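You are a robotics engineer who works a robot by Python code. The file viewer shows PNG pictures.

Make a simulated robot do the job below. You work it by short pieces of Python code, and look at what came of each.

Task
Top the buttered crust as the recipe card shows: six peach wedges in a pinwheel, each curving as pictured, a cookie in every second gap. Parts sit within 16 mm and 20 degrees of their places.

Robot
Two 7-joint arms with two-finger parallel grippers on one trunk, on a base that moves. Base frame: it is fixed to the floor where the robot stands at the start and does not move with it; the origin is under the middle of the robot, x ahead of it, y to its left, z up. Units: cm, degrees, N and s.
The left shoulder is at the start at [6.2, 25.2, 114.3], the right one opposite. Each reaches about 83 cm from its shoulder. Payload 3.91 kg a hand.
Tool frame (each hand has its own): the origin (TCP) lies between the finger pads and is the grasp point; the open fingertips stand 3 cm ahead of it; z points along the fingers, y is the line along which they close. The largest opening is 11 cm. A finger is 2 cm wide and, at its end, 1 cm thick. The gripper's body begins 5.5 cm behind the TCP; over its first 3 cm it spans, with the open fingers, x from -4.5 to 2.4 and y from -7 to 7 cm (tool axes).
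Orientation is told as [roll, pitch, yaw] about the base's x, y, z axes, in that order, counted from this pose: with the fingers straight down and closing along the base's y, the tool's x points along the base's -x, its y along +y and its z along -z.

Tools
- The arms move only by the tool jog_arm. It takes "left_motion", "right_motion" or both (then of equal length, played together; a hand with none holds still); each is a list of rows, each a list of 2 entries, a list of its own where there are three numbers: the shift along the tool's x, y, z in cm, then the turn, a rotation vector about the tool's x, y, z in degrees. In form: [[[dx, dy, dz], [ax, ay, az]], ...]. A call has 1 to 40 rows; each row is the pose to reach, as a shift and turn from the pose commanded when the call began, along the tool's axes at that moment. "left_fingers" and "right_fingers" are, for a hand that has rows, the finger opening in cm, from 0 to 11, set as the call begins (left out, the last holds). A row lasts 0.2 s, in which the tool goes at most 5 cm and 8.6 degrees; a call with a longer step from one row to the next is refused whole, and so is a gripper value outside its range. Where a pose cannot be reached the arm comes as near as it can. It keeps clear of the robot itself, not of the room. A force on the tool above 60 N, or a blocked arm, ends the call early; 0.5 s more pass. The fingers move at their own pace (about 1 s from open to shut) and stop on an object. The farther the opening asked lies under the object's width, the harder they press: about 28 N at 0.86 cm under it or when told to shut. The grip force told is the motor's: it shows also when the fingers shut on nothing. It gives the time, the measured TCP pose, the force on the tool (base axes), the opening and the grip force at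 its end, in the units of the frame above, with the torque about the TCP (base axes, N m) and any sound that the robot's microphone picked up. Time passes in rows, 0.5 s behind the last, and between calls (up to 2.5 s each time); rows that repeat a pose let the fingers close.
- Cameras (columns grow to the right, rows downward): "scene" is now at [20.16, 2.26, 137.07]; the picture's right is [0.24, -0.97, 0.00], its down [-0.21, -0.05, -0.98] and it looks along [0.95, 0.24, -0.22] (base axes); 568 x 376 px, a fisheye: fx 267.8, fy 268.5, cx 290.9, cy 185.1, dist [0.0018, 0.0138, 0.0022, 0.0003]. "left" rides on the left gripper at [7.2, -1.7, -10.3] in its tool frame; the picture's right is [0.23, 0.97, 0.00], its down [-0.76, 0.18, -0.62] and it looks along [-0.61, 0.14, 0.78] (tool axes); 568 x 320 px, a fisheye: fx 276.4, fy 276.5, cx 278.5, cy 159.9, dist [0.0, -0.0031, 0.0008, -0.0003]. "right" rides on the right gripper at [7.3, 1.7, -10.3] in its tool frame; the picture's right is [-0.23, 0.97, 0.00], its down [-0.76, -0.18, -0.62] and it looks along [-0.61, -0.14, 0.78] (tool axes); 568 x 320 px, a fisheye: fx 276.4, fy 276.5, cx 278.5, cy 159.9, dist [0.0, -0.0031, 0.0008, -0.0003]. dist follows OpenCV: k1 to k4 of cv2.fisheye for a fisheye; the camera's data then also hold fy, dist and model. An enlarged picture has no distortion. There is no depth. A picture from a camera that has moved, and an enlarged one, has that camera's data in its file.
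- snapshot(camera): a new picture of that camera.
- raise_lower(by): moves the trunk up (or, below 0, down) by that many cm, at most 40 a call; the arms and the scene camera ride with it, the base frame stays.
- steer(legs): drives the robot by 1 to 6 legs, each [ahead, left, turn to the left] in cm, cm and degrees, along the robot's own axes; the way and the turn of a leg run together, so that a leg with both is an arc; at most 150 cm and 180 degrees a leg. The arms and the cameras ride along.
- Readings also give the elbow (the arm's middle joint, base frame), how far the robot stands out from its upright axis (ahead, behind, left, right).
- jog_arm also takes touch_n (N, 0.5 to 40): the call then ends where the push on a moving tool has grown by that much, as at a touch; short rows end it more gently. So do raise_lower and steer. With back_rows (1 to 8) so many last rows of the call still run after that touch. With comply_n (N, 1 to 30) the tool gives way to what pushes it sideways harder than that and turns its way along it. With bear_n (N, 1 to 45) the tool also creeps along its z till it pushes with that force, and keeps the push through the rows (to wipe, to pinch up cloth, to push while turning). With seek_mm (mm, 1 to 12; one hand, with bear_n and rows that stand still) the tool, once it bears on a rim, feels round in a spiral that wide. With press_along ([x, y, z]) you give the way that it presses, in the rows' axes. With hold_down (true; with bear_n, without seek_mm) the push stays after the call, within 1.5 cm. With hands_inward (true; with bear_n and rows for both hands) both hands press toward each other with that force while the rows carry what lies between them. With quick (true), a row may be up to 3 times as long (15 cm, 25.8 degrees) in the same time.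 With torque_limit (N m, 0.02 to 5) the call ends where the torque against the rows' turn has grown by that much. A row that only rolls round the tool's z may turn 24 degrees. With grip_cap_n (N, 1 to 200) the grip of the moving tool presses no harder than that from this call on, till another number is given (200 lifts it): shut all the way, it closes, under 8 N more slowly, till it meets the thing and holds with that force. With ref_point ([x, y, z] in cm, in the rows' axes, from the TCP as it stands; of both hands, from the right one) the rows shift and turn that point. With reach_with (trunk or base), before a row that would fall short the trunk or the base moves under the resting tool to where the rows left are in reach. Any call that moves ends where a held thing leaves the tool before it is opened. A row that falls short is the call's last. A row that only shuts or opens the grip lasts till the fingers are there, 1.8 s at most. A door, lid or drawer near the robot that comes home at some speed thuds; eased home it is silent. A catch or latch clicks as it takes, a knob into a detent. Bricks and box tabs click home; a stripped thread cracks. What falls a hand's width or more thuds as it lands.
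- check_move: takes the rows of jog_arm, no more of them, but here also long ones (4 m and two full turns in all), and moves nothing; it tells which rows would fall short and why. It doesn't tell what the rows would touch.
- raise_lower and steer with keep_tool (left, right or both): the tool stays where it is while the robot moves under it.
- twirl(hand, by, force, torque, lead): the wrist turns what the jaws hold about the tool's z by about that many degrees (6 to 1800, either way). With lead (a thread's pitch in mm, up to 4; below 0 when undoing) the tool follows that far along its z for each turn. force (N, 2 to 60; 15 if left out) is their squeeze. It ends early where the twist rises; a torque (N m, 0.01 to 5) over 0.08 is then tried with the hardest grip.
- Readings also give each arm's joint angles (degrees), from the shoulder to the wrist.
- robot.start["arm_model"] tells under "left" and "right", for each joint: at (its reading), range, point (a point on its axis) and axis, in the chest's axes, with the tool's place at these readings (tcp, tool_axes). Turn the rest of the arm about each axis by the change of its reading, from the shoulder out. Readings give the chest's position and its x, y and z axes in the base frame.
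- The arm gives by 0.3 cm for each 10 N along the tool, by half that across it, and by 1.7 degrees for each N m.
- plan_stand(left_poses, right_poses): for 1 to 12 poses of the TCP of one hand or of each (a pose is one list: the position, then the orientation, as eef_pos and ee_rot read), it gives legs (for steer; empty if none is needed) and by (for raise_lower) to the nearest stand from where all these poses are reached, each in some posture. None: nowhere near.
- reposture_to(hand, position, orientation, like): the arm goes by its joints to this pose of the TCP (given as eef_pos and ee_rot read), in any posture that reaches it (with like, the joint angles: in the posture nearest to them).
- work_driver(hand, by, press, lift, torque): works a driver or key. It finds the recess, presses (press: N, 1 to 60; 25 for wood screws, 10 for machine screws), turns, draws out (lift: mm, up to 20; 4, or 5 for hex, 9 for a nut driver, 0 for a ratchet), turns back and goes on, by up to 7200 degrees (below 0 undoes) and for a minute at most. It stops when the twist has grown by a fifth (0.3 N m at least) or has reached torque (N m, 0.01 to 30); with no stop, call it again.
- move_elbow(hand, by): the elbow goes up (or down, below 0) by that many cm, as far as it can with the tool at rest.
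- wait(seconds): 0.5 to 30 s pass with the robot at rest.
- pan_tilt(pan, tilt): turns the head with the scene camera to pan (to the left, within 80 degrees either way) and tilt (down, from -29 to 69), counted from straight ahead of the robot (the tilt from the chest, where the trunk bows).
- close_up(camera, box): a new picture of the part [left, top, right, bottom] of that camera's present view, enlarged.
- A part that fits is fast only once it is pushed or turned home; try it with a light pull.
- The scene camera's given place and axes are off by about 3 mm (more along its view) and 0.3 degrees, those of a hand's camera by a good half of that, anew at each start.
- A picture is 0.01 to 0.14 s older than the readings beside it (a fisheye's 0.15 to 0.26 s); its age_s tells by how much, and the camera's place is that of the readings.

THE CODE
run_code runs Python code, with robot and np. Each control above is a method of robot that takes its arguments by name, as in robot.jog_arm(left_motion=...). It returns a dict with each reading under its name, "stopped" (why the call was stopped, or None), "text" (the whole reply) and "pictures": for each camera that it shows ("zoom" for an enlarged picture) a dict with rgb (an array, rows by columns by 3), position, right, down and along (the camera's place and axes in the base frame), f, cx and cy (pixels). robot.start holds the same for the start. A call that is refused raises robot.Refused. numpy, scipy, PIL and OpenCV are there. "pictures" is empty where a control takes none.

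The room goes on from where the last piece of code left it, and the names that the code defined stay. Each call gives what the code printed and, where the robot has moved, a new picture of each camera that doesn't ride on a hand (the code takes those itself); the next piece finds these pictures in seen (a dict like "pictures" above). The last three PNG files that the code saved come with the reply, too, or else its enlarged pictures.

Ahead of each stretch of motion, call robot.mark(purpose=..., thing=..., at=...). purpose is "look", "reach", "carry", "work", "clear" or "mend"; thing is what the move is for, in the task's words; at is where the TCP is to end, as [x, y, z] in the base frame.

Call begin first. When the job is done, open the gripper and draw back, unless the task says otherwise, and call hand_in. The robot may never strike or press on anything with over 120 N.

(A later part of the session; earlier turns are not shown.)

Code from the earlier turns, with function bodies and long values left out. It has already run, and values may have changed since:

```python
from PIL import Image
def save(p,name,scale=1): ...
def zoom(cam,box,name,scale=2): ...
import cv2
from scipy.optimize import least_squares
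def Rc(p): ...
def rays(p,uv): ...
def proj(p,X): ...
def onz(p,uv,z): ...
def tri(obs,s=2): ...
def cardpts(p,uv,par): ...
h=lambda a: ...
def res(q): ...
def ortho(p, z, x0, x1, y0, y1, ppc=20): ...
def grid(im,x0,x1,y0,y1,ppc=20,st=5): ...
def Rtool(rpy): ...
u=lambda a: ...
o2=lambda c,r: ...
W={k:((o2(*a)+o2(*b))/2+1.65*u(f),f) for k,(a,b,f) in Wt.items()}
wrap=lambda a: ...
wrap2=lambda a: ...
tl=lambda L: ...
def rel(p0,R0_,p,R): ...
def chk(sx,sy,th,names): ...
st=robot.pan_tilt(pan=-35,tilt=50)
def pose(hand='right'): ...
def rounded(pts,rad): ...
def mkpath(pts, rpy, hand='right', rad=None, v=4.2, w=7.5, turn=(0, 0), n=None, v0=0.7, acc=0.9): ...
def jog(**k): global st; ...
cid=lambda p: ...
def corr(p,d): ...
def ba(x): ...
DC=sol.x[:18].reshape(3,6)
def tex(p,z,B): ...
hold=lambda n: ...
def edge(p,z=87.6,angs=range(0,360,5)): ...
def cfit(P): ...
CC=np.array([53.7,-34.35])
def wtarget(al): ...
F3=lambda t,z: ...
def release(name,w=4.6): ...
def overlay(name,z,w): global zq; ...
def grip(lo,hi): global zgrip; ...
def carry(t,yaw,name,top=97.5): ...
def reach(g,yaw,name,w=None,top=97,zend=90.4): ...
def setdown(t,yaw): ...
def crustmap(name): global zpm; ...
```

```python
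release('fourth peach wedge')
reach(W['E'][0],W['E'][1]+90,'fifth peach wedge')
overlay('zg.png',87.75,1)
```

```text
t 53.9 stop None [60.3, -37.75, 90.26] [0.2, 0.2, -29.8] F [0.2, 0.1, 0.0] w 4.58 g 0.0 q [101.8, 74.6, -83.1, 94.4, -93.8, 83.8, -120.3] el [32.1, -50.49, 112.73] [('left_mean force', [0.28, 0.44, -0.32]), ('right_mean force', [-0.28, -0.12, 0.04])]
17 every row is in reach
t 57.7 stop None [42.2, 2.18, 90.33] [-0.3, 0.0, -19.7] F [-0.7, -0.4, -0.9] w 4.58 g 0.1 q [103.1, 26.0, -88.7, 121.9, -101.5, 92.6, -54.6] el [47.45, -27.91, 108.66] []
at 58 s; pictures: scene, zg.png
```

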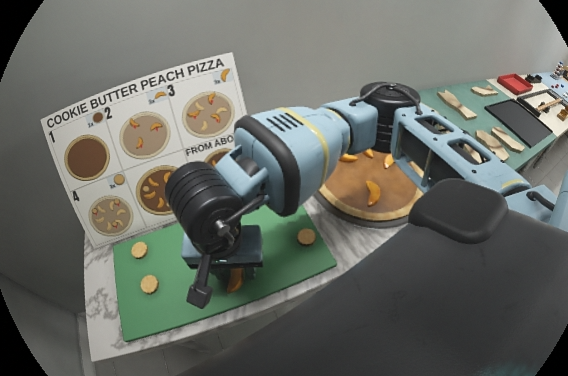

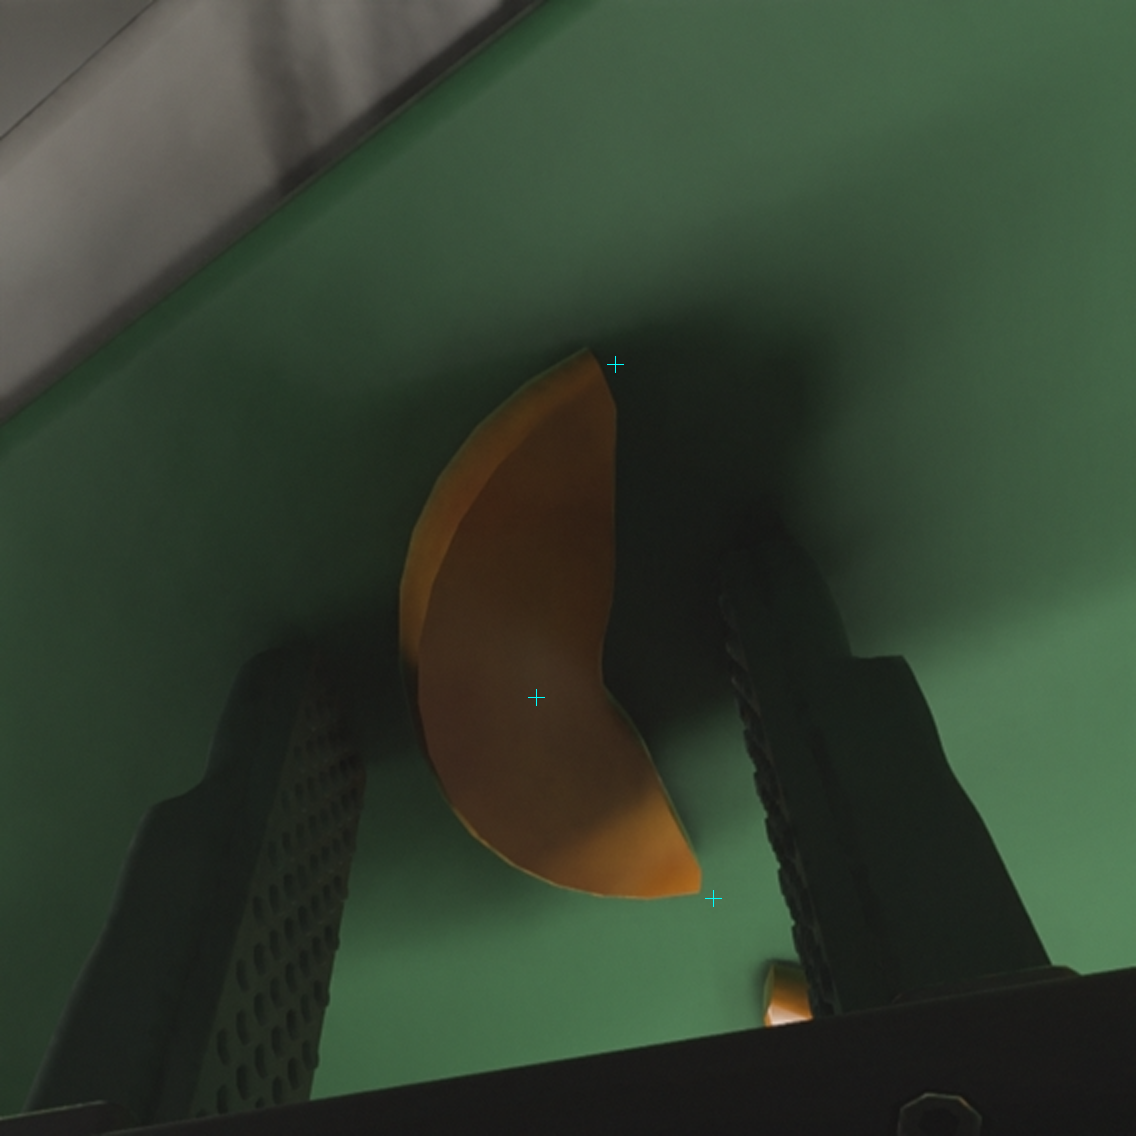

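```python
grip(2.2,2.9)
carry(wtarget(180),-90,'fifth peach wedge')
setdown(wtarget(180),-90);print(wtarget(180))
overlay('zg2.png',87.75,1)
```

```text
t 59.5 stop None [42.23, 2.16, 90.34] [-0.3, 0.0, -19.7] F [-0.1, -0.5, -0.5] w 2.49 g 6.5 q [103.1, 26.1, -88.7, 121.9, -101.5, 92.6, -54.7] el [47.45, -27.91, 108.66] [('left_mean force', [0.15, -0.07, 0.06]), ('right_mean force', [-0.11, -0.1, -0.17])]
15 every row is in reach
t 63.0 stop None [53.28, -27.2, 91.18] [0.1, 0.0, -90.0] F [0.5, 0.7, 0.0] w 2.49 g 7.3 q [100.3, 73.3, -81.7, 117.0, -96.7, 86.4, -36.3] el [32.67, -50.03, 112.27] []
t 64.8 stop stopped in row 6 (right hand): the force on the tool changed by as much as was asked; the commanded pose now lies on the row's line, as far along as the tool got [53.34, -27.16, 90.2] [0.1, 0.0, -89.9] F [0.9, -0.4, -0.6] w 2.49 g 6.7 q [99.2, 72.9, -82.1, 116.7, -97.8, 85.3, -36.2] el [32.92, -49.87, 112.29] [('stopped in row 6 (right hand)', "the force on the tool changed by as much as was asked; the commanded pose now lies on the row's line, as far along as the tool got")]
[ 53.4  -27.07]
at 65 s; pictures: scene, zg2.png
```

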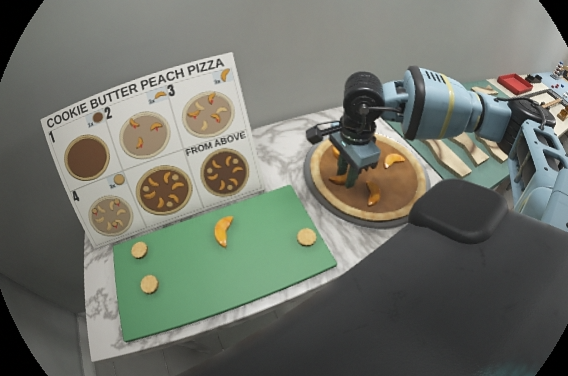

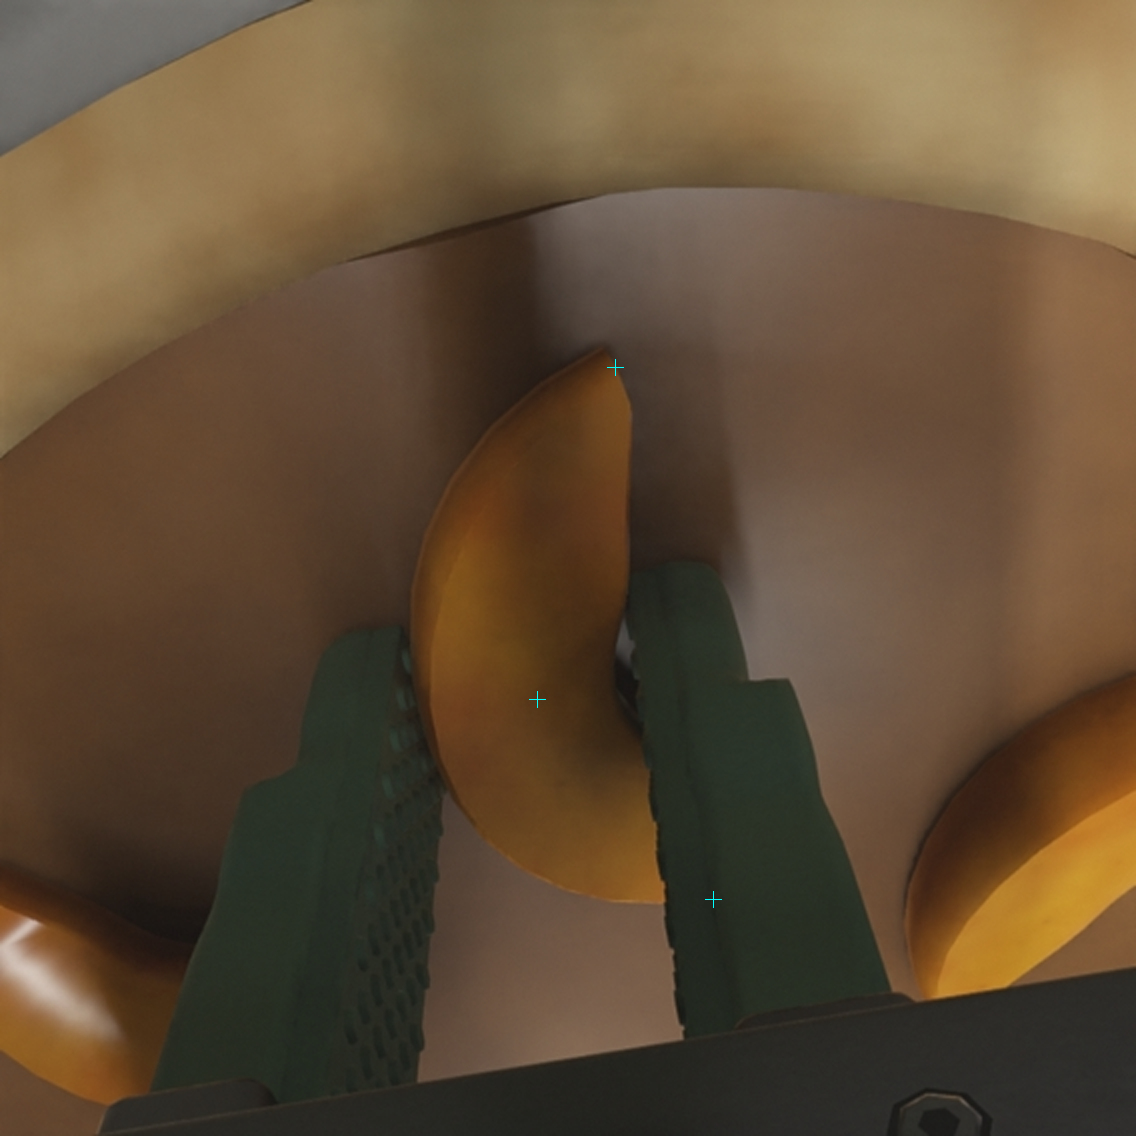

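```python
release('fifth peach wedge')
reach(W['B'][0],W['B'][1]-90,'sixth peach wedge')
overlay('zg.png',87.75,-1)
print(st['left_elbow'],st['chest position'])
```

```text
t 65.4 stop None [53.33, -27.15, 90.2] [0.1, 0.0, -89.9] F [-0.5, -0.5, 0.3] w 4.6 g 0.1 q [99.2, 72.9, -82.1, 116.7, -97.8, 85.3, -36.2] el [32.92, -49.87, 112.29] [('left_mean force', [-0.12, -0.41, -0.07]), ('right_mean force', [0.08, 0.0, 0.33])]
15 every row is in reach
t 68.7 stop None [51.88, 2.18, 90.2] [-0.2, 0.1, -30.3] F [0.9, 0.0, 0.0] w 4.6 g 0.0 q [103.6, 26.5, -85.7, 104.1, -100.2, 91.6, -62.4] el [47.92, -28.26, 108.86] []
[17.07, 58.25, 123.26] [9.26, 2.75, 115.92]
at 69 s; pictures: scene, zg.png
```

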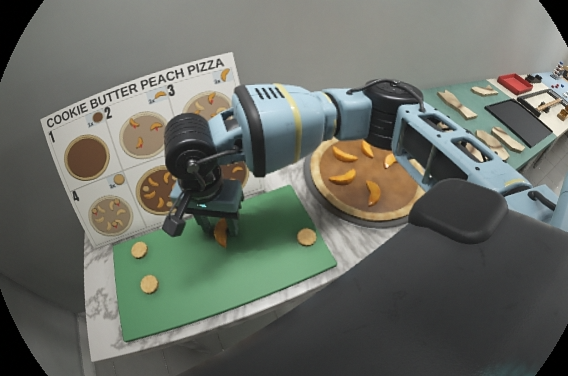

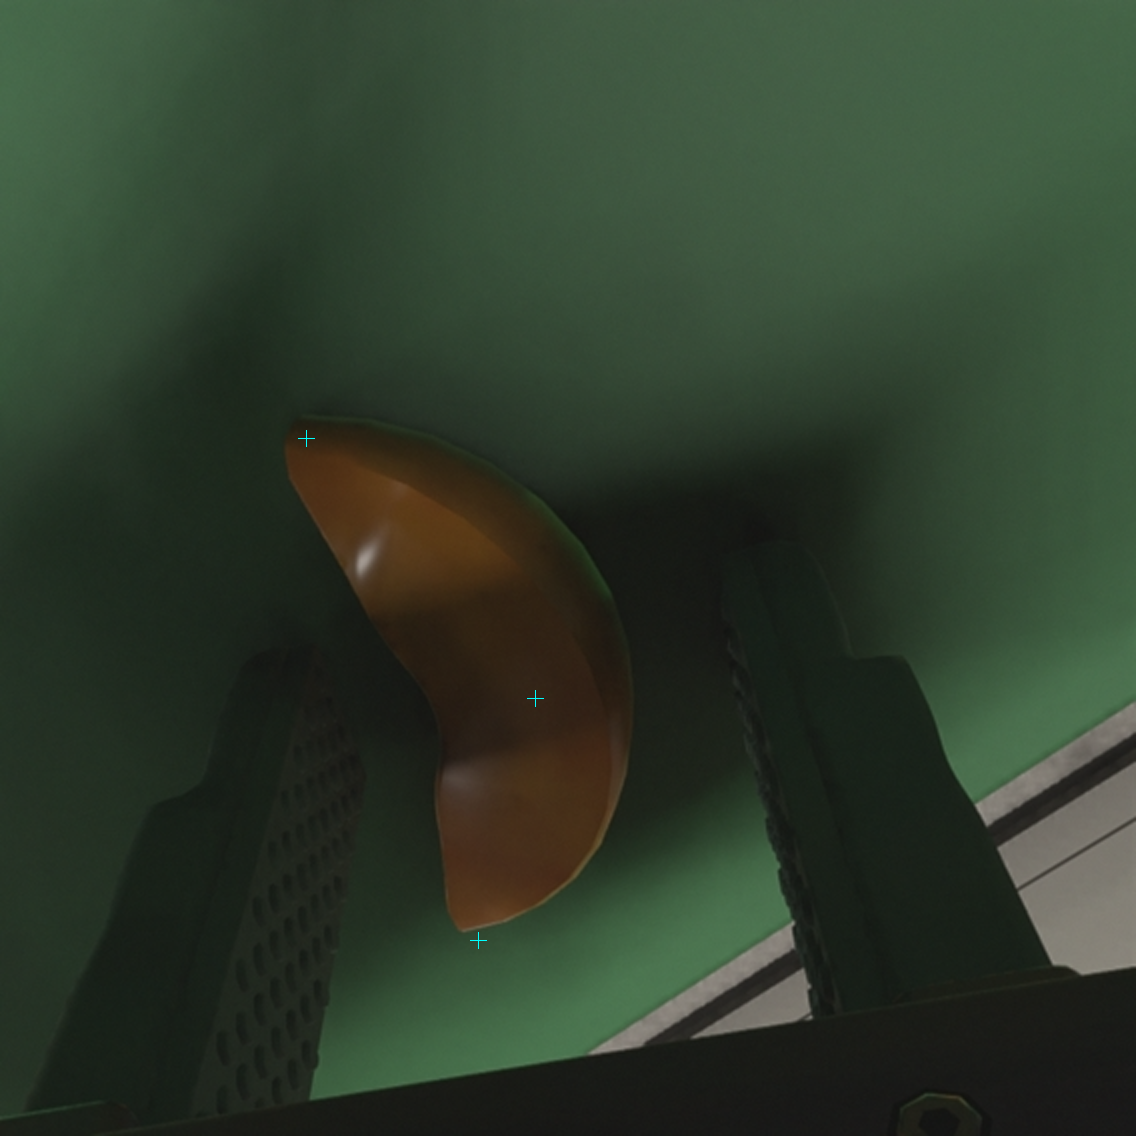

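```python
grip(2.2,2.9)
carry(wtarget(300),-150,'sixth peach wedge')
setdown(wtarget(300),-150);print(wtarget(300))
overlay('zg2.png',87.75,-1)
pr5=robot.snapshot(camera='right')['pictures']['right'];save(pr5,'r.png',2)
crustmap('o.png')
```

```text
t 70.5 stop None [52.0, 2.22, 90.23] [-0.1, 0.1, -30.4] F [-0.1, -0.9, -1.3] w 2.51 g 7.1 q [103.6, 26.5, -85.7, 104.1, -100.2, 91.6, -62.5] el [47.38, -28.44, 108.87] [('left_mean force', [-0.01, -0.07, -0.07]), ('right_mean force', [0.25, 0.03, 0.12])]
22 every row is in reach
t 75.4 stop None [47.82, -38.46, 91.35] [-0.1, 0.0, -149.5] F [0.2, 1.3, 0.0] w 2.49 g 7.3 q [94.0, 94.4, -78.5, 121.4, -93.8, 80.8, 7.1] el [21.9, -54.62, 115.64] []
t 76.9 stop stopped in row 5 (right hand): the force on the tool changed by as much as was asked; the commanded pose now lies on the row's line, as far along as the tool got [47.56, -38.09, 90.23] [0.0, 0.0, -150.2] F [-0.7, 0.3, 0.3] w 2.49 g 6.7 q [92.7, 93.9, -79.4, 121.6, -95.2, 78.8, 8.8] el [22.24, -54.5, 115.12] [('stopped in row 5 (right hand)', "the force on the tool changed by as much as was asked; the commanded pose now lies on the row's line, as far along as the tool got")]
[ 47.54533506 -38.24980762]
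at 77 s; pictures: scene, zg2.png, r.png, o.png
```

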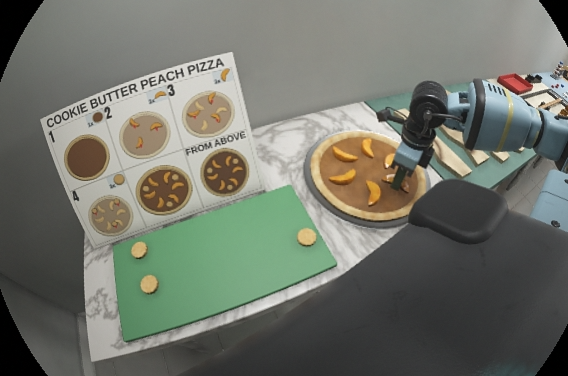

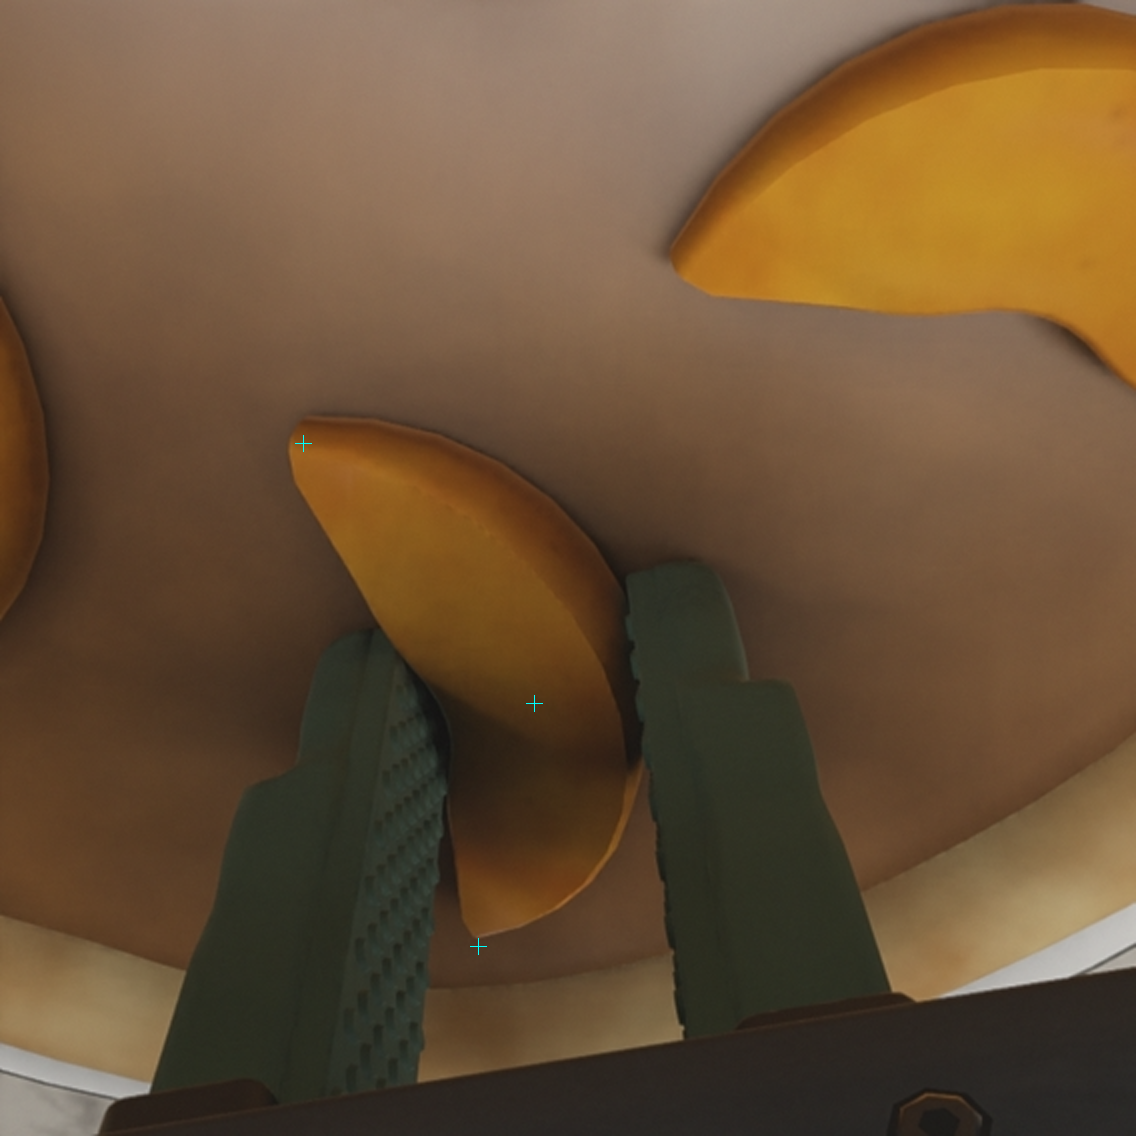

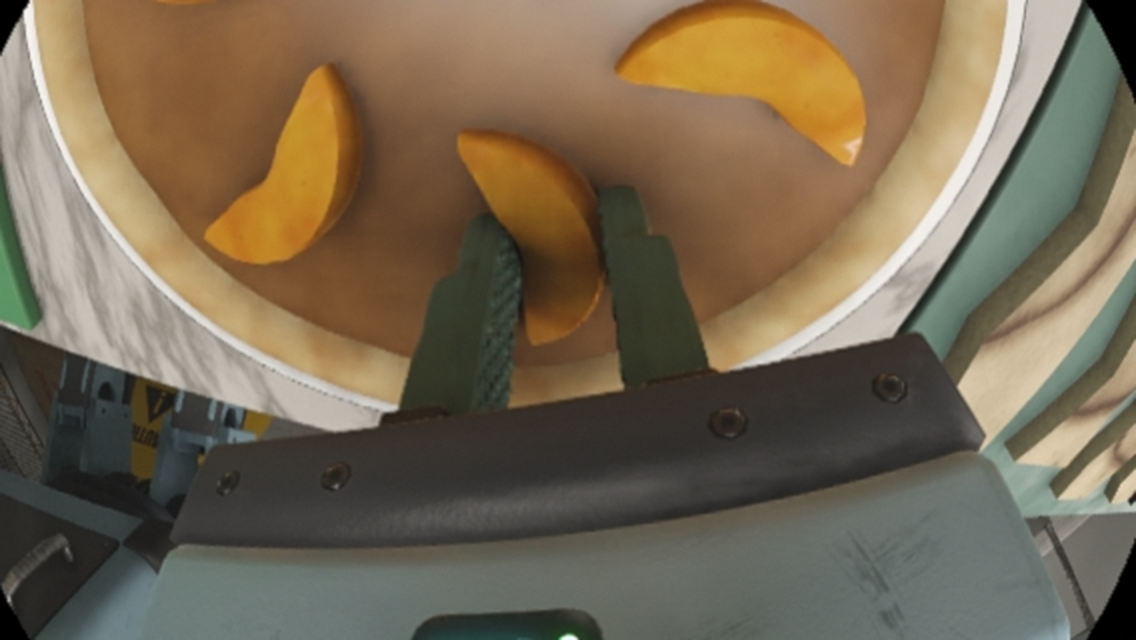

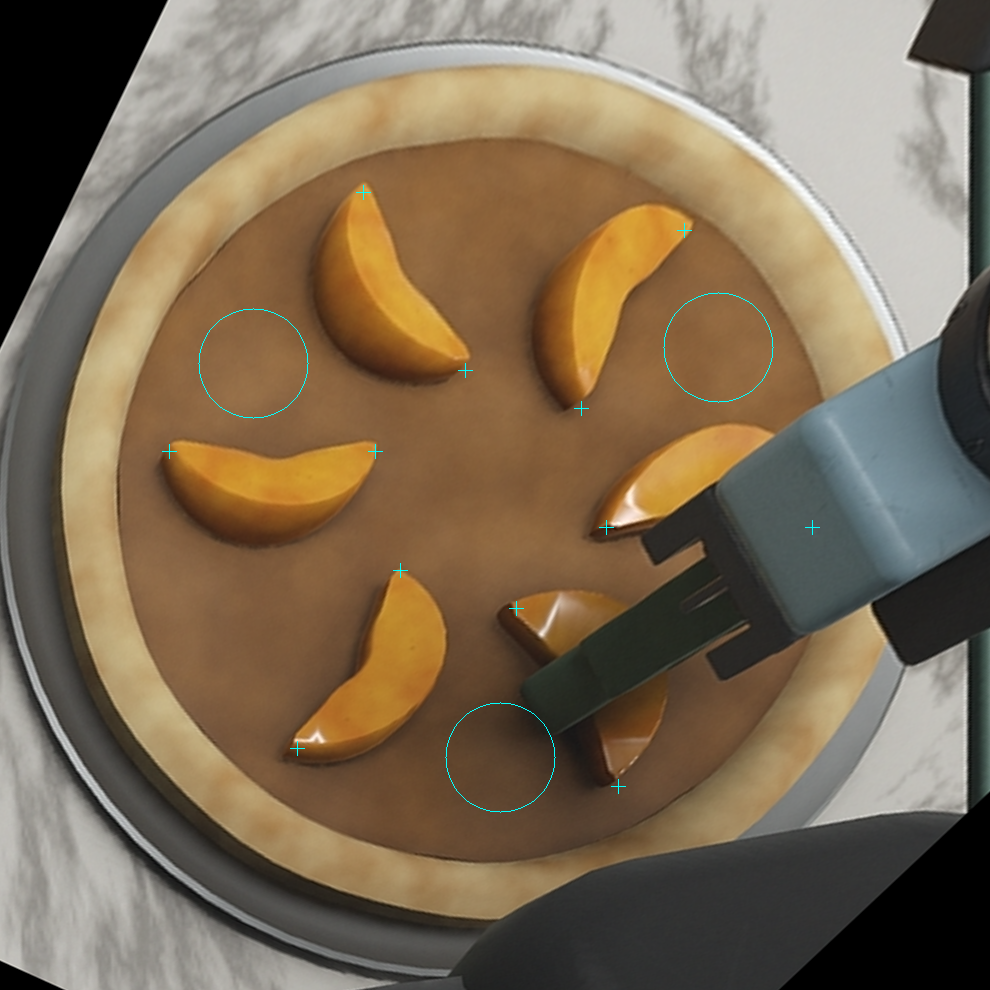

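```python
release('sixth peach wedge',5.6)
reach(np.array([43.78,-12.45]),-148,'first cookie',zend=90.3)
overlay('zg.png',88.04,0)
crustmap('o.png')
```

```text
t 77.7 stop None [47.56, -38.09, 90.23] [0.0, 0.0, -150.2] F [0.3, 1.0, 0.2] w 5.59 g 0.1 q [92.7, 94.0, -79.4, 121.6, -95.2, 78.8, 8.8] el [22.24, -54.5, 115.12] [('left_mean force', [-0.3, 0.06, 0.24]), ('right_mean force', [0.05, 0.27, -0.05])]
13 every row is in reach
t 80.6 stop None [43.78, -12.57, 90.24] [0.2, -0.1, -148.1] F [0.2, -0.9, 3.3] w 5.59 g 0.1 q [94.1, 54.6, -79.0, 134.6, -103.3, 94.1, 56.5] el [39.72, -43.37, 108.13] []
at 81 s; pictures: scene, zg.png, o.png
```

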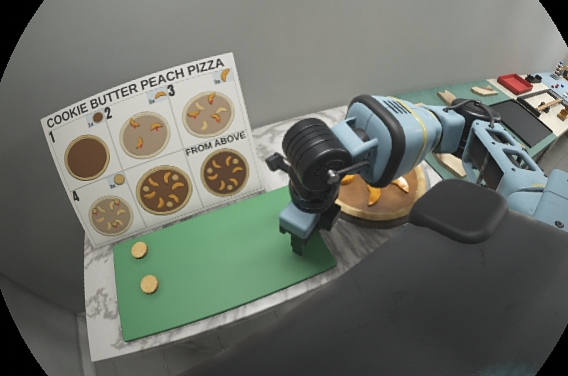

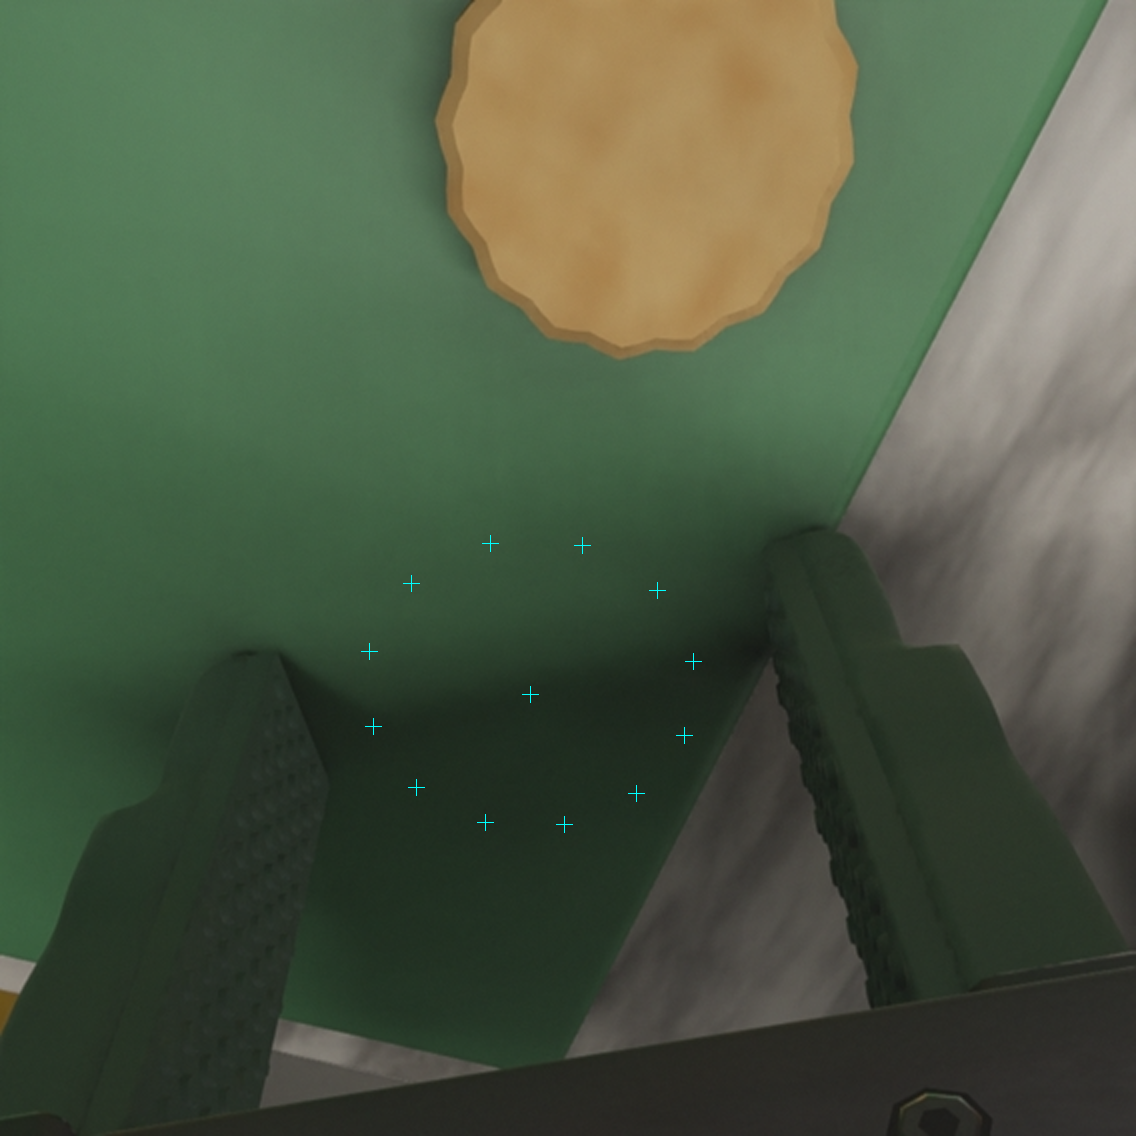

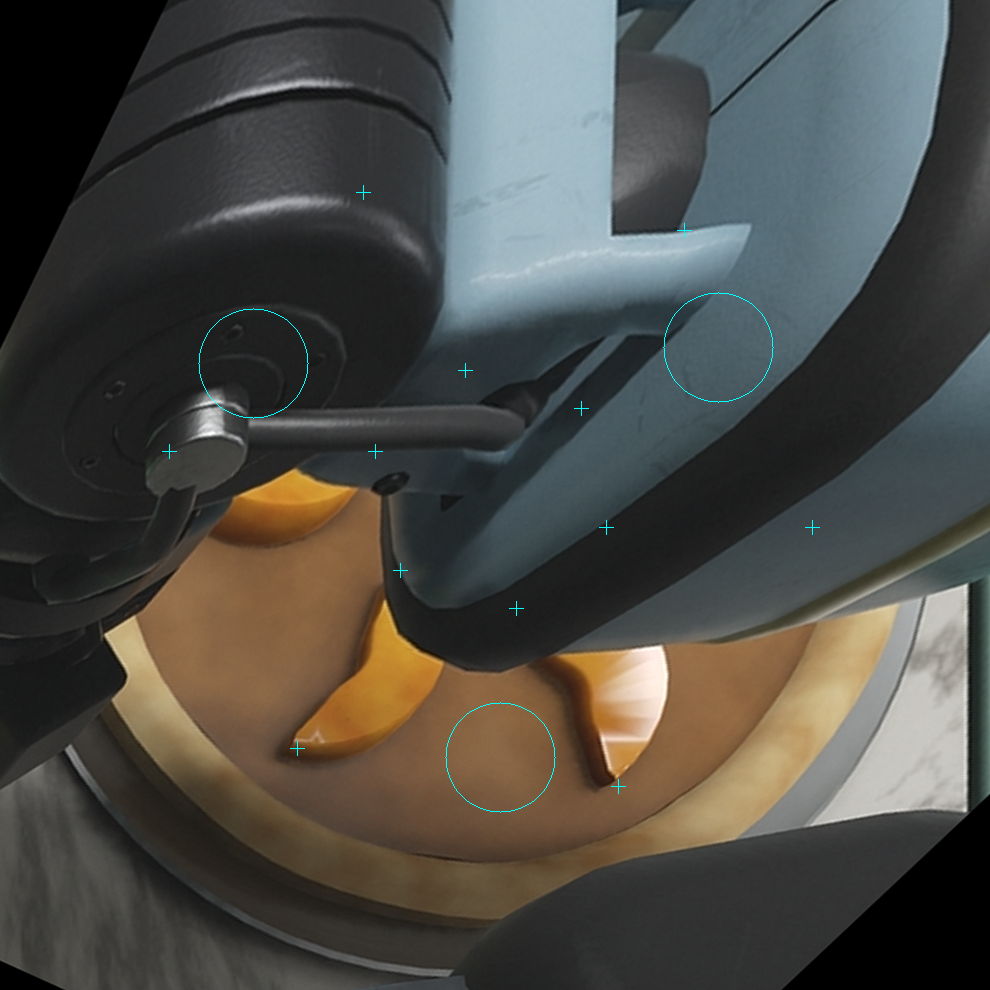

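```python
print(st['text'])
zk=zoom('right',[220,0,400,120],'zk.png');zk=corr(zk,DC[0])
B=(38,58,-18,-2)
Image.fromarray(grid(ortho(zk,88.04,*B,40),*B,40,2)).save('o.png')
pl=robot.close_up(camera='left',box=[0,10,200,160])['pictures']['zoom'];save(pl,'l.png',2)
```

```text
t: 80.6
left_eef_pos: [32.84, 34.12, 114.68]
left_ee_rot: [0.2, 0.1, 19.9]
left_force: [-0.6, -0.1, 0.2]
left_wrist_torque: [0.04, 0.03, -0.01]
left_grip_width: 11.0
left_gripper_force: 0.0
left_joint angles: [140.9, 62.9, -79.7, 129.6, 121.3, -107.0, 82.3]
left_elbow: [17.07, 58.25, 123.26]
right_eef_pos: [43.78, -12.57, 90.24]
right_ee_rot: [0.2, -0.1, -148.1]
right_force: [0.2, -0.9, 3.3]
right_wrist_torque: [0.06, 0.03, 0.03]
right_grip_width: 5.59
right_gripper_force: 0.1
right_joint angles: [94.1, 54.6, -79.0, 134.6, -103.3, 94.1, 56.5]
right_elbow: [39.72, -43.37, 108.13]
right joints allow a turn about the tool's z of: [120.0, -230.0]
trunk travel left (down, up): [-41.3, 10.1]
robot x, y, heading: [4.86, 2.33, 10.0]
stands out: [45.3, 28.5, 60.1, 57.4]
chest position: [9.19, 2.63, 116.08]
chest axes: [[0.8896, 0.1585, -0.4284], [-0.1755, 0.9845, 0.0], [0.4218, 0.0752, 0.9036]]
head pan, tilt: [-35.0, 49.9]
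stops so far: 1
zk.png (568, 568, 3) {'position': array([ 50.73, -10.21, 100.49]), 'right': array([ 0.3225, -0.9465,  0.0029]), 'down': array([-0.7416, -0.2508,  0.6222]), 'along': array([-0.5883, -0.2028, -0.7827]), 'f': 727.1, 'cx': 176.6, 'cy': 594.2, 'age_s': 0.203}
at 81 s; pictures: zk.png, o.png, l.png
```

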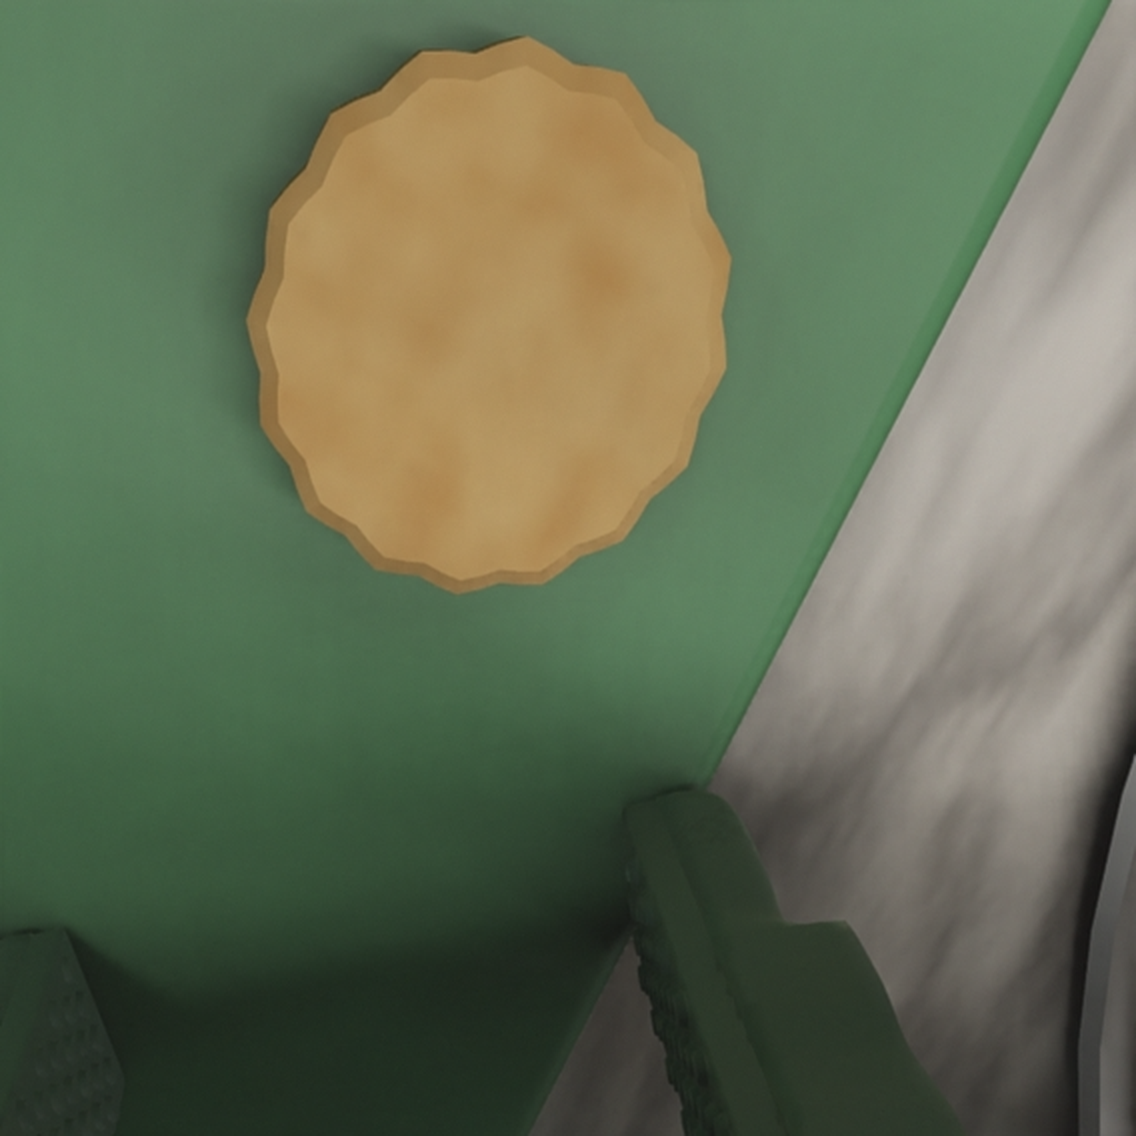

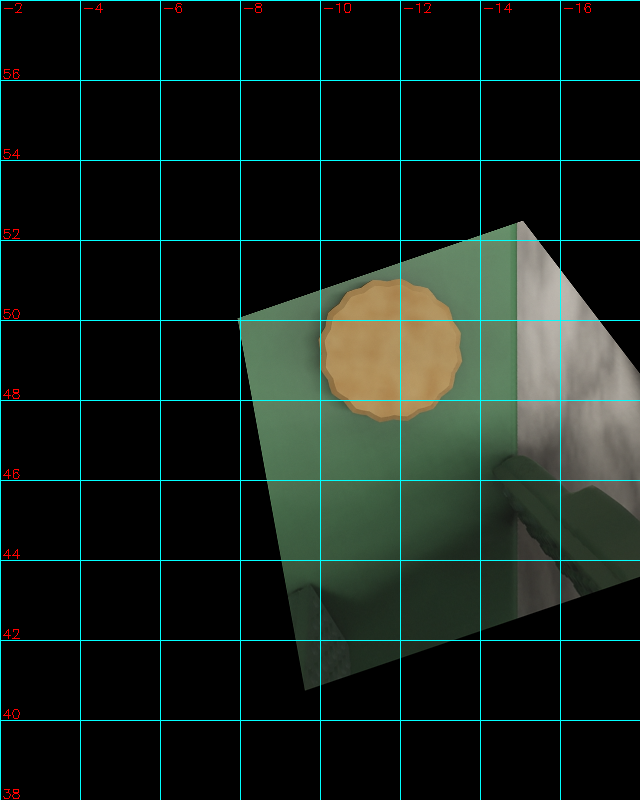

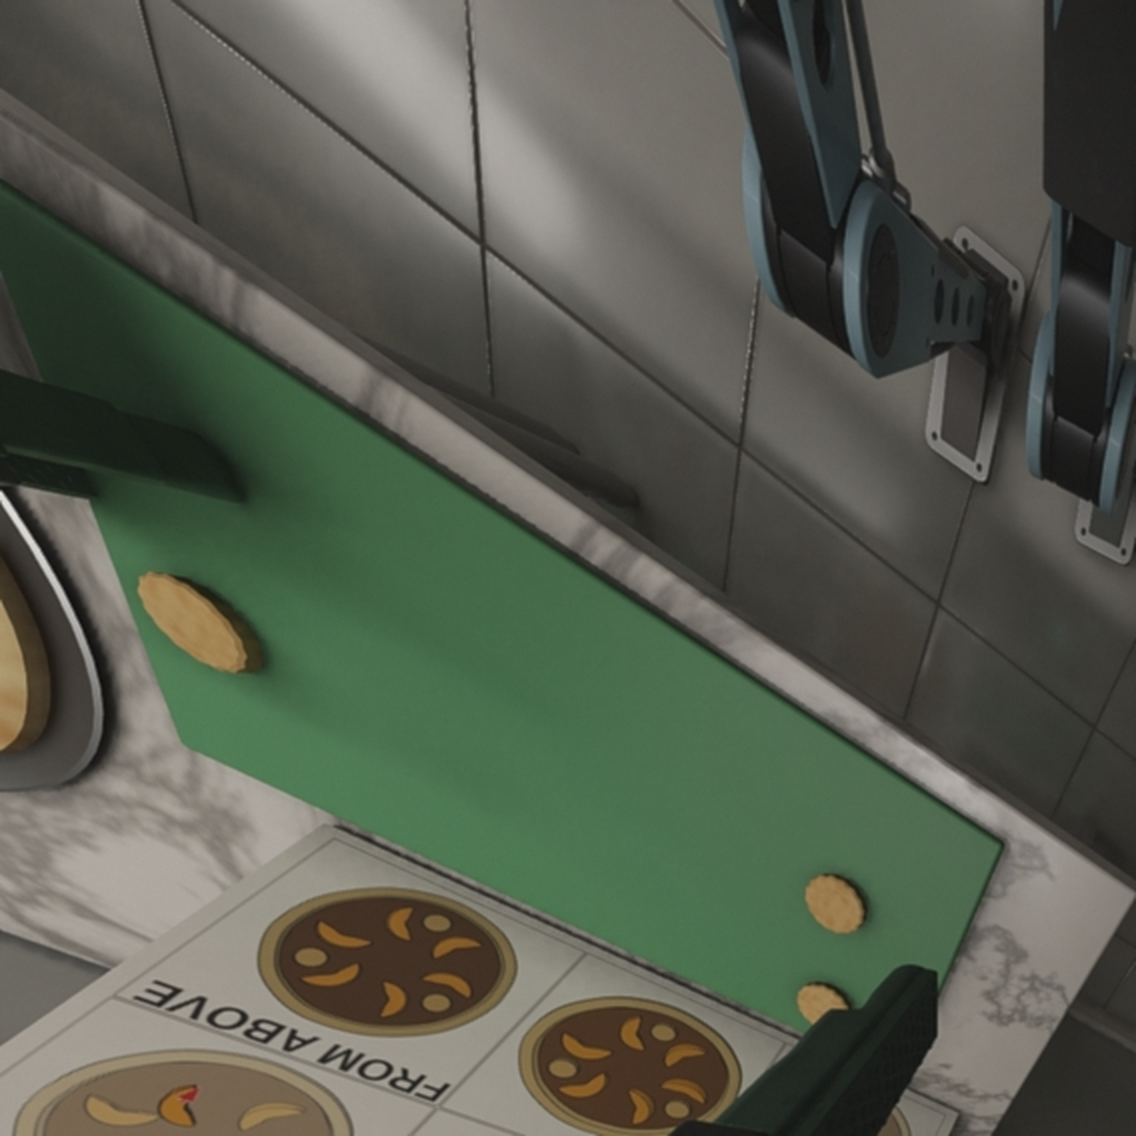

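```python
g=np.array([49.25,-11.75]);p,R=pose()
robot.mark(purpose='mend',thing='first cookie',at=F3(g,90.4))
jog(right_motion=mkpath([[p[0],p[1],93],[*g,93],[*g,92.2]],[0,0,-148],rad=[(1.5,2),(2,0.6)],v=2,v0=0.5,acc=0.5))
overlay('zg.png',88.04,0)
```

```text
t 82.4 stop None [49.28, -11.72, 92.18] [-0.1, 0.2, -147.9] F [0.6, -0.4, 0.1] w 5.59 g 0.0 q [96.9, 51.2, -76.0, 124.0, -100.0, 95.6, 49.0] el [41.48, -41.52, 108.87] []
at 82 s; pictures: scene, zg.png
```

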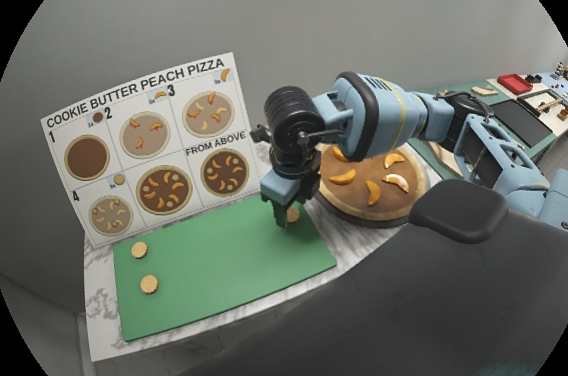

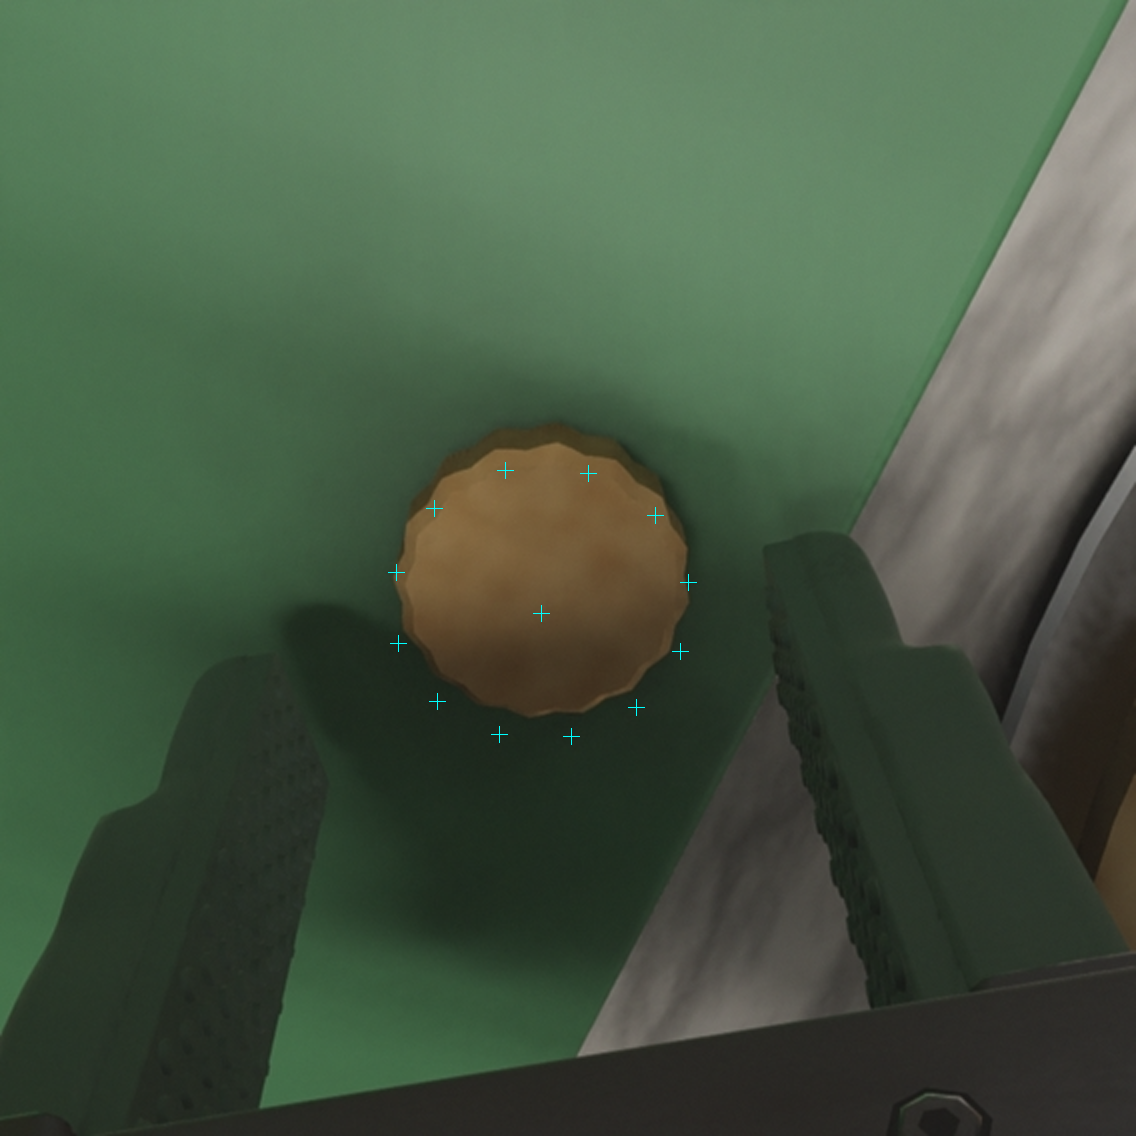

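```python
c=onz(zq,h([(397,573),(689,585),(556,442),(535,717),(440,478),(633,690)]),87.95)
s_=least_squares(lambda x:np.linalg.norm(c[:,:2]-x[:2],axis=1)-x[2],[*g,1.8]).x;print(s_)
g=(s_[:2]*2+g)/3
def down(g,yaw,z=90.4):
    jog(right_motion=mkpath([[*g,z]],[0,0,yaw],v=1.2,v0=0.35,acc=0.3))
robot.mark(purpose='reach',thing='first cookie',at=F3(g,90.4))
down(g,-148)
grip(3.1,3.9)
overlay('zg.png',88.04,0)
ctarget=lambda th:CC+8.8*u(th)
def carryc(t,yaw,name,top=97.5):
    p,R=pose()
    rows=mkpath([[p[0],p[1],top],[*t,top],[*t,zgrip+2.6]],[0,0,yaw],rad=[(5,8),(8,3.5)],turn=(3,2),v=3.6,acc=0.6,v0=0.6)
    c=robot.check_move(right_motion=rows)['text'];print(len(rows),c);assert 'every row' in c
    robot.mark(purpose='carry',thing=name,at=F3(t,zgrip-0.1))
    jog(right_motion=rows);assert st['stopped'] is None and st['right_grip_width']>3
carryc(ctarget(-58),-148,'first cookie');print(ctarget(-58))
def footprint(name,w=4.4):
    p,R=pose();q=corr(robot.snapshot(camera='right')['pictures']['right'],DC[0])
    im=cv2.resize(np.asarray(q['rgb']).astype('uint8'),None,fx=3,fy=3,interpolation=cv2.INTER_CUBIC)
    for s in (-1,1):
        X=p+np.array([[1,s*w/2,0],[-1,s*w/2,0],[-1,s*(w/2+1),0],[1,s*(w/2+1),0]])@R.T;X[:,2]=87.3
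        cv2.polylines(im,[((proj(q,X)+.5)*3).astype('int32')],True,(0,255,255),1)
    Image.fromarray(im).save(name)
footprint('r.png');crustmap('o.png')
```

```text
[ 49.54307133 -11.65645126   1.82975435]
t 83.7 stop None [49.33, -11.76, 90.21] [0.4, 0.0, -148.0] F [-0.1, 0.0, -0.5] w 5.59 g 0.2 q [97.0, 51.0, -78.9, 123.0, -101.6, 93.6, 48.7] el [41.5, -41.67, 108.1] []
t 85.4 stop None [49.28, -11.77, 90.22] [0.4, 0.0, -148.0] F [0.4, -0.4, -0.1] w 3.53 g 6.1 q [97.0, 51.0, -78.9, 123.1, -101.6, 93.6, 48.8] el [41.58, -41.66, 107.93] [('left_mean force', [0.09, 0.02, -0.04]), ('right_mean force', [0.08, -0.14, -0.09])]
16 every row is in reach
t 89.1 stop None [58.5, -41.73, 92.55] [-0.4, -0.4, -148.1] F [-1.2, 0.0, 0.1] w 3.52 g 5.8 q [94.7, 79.7, -71.9, 94.9, -93.6, 88.3, -7.2] el [29.37, -51.81, 112.98] []
[ 58.36328953 -41.81282325]
at 89 s; pictures: scene, zg.png, r.png, o.png
```

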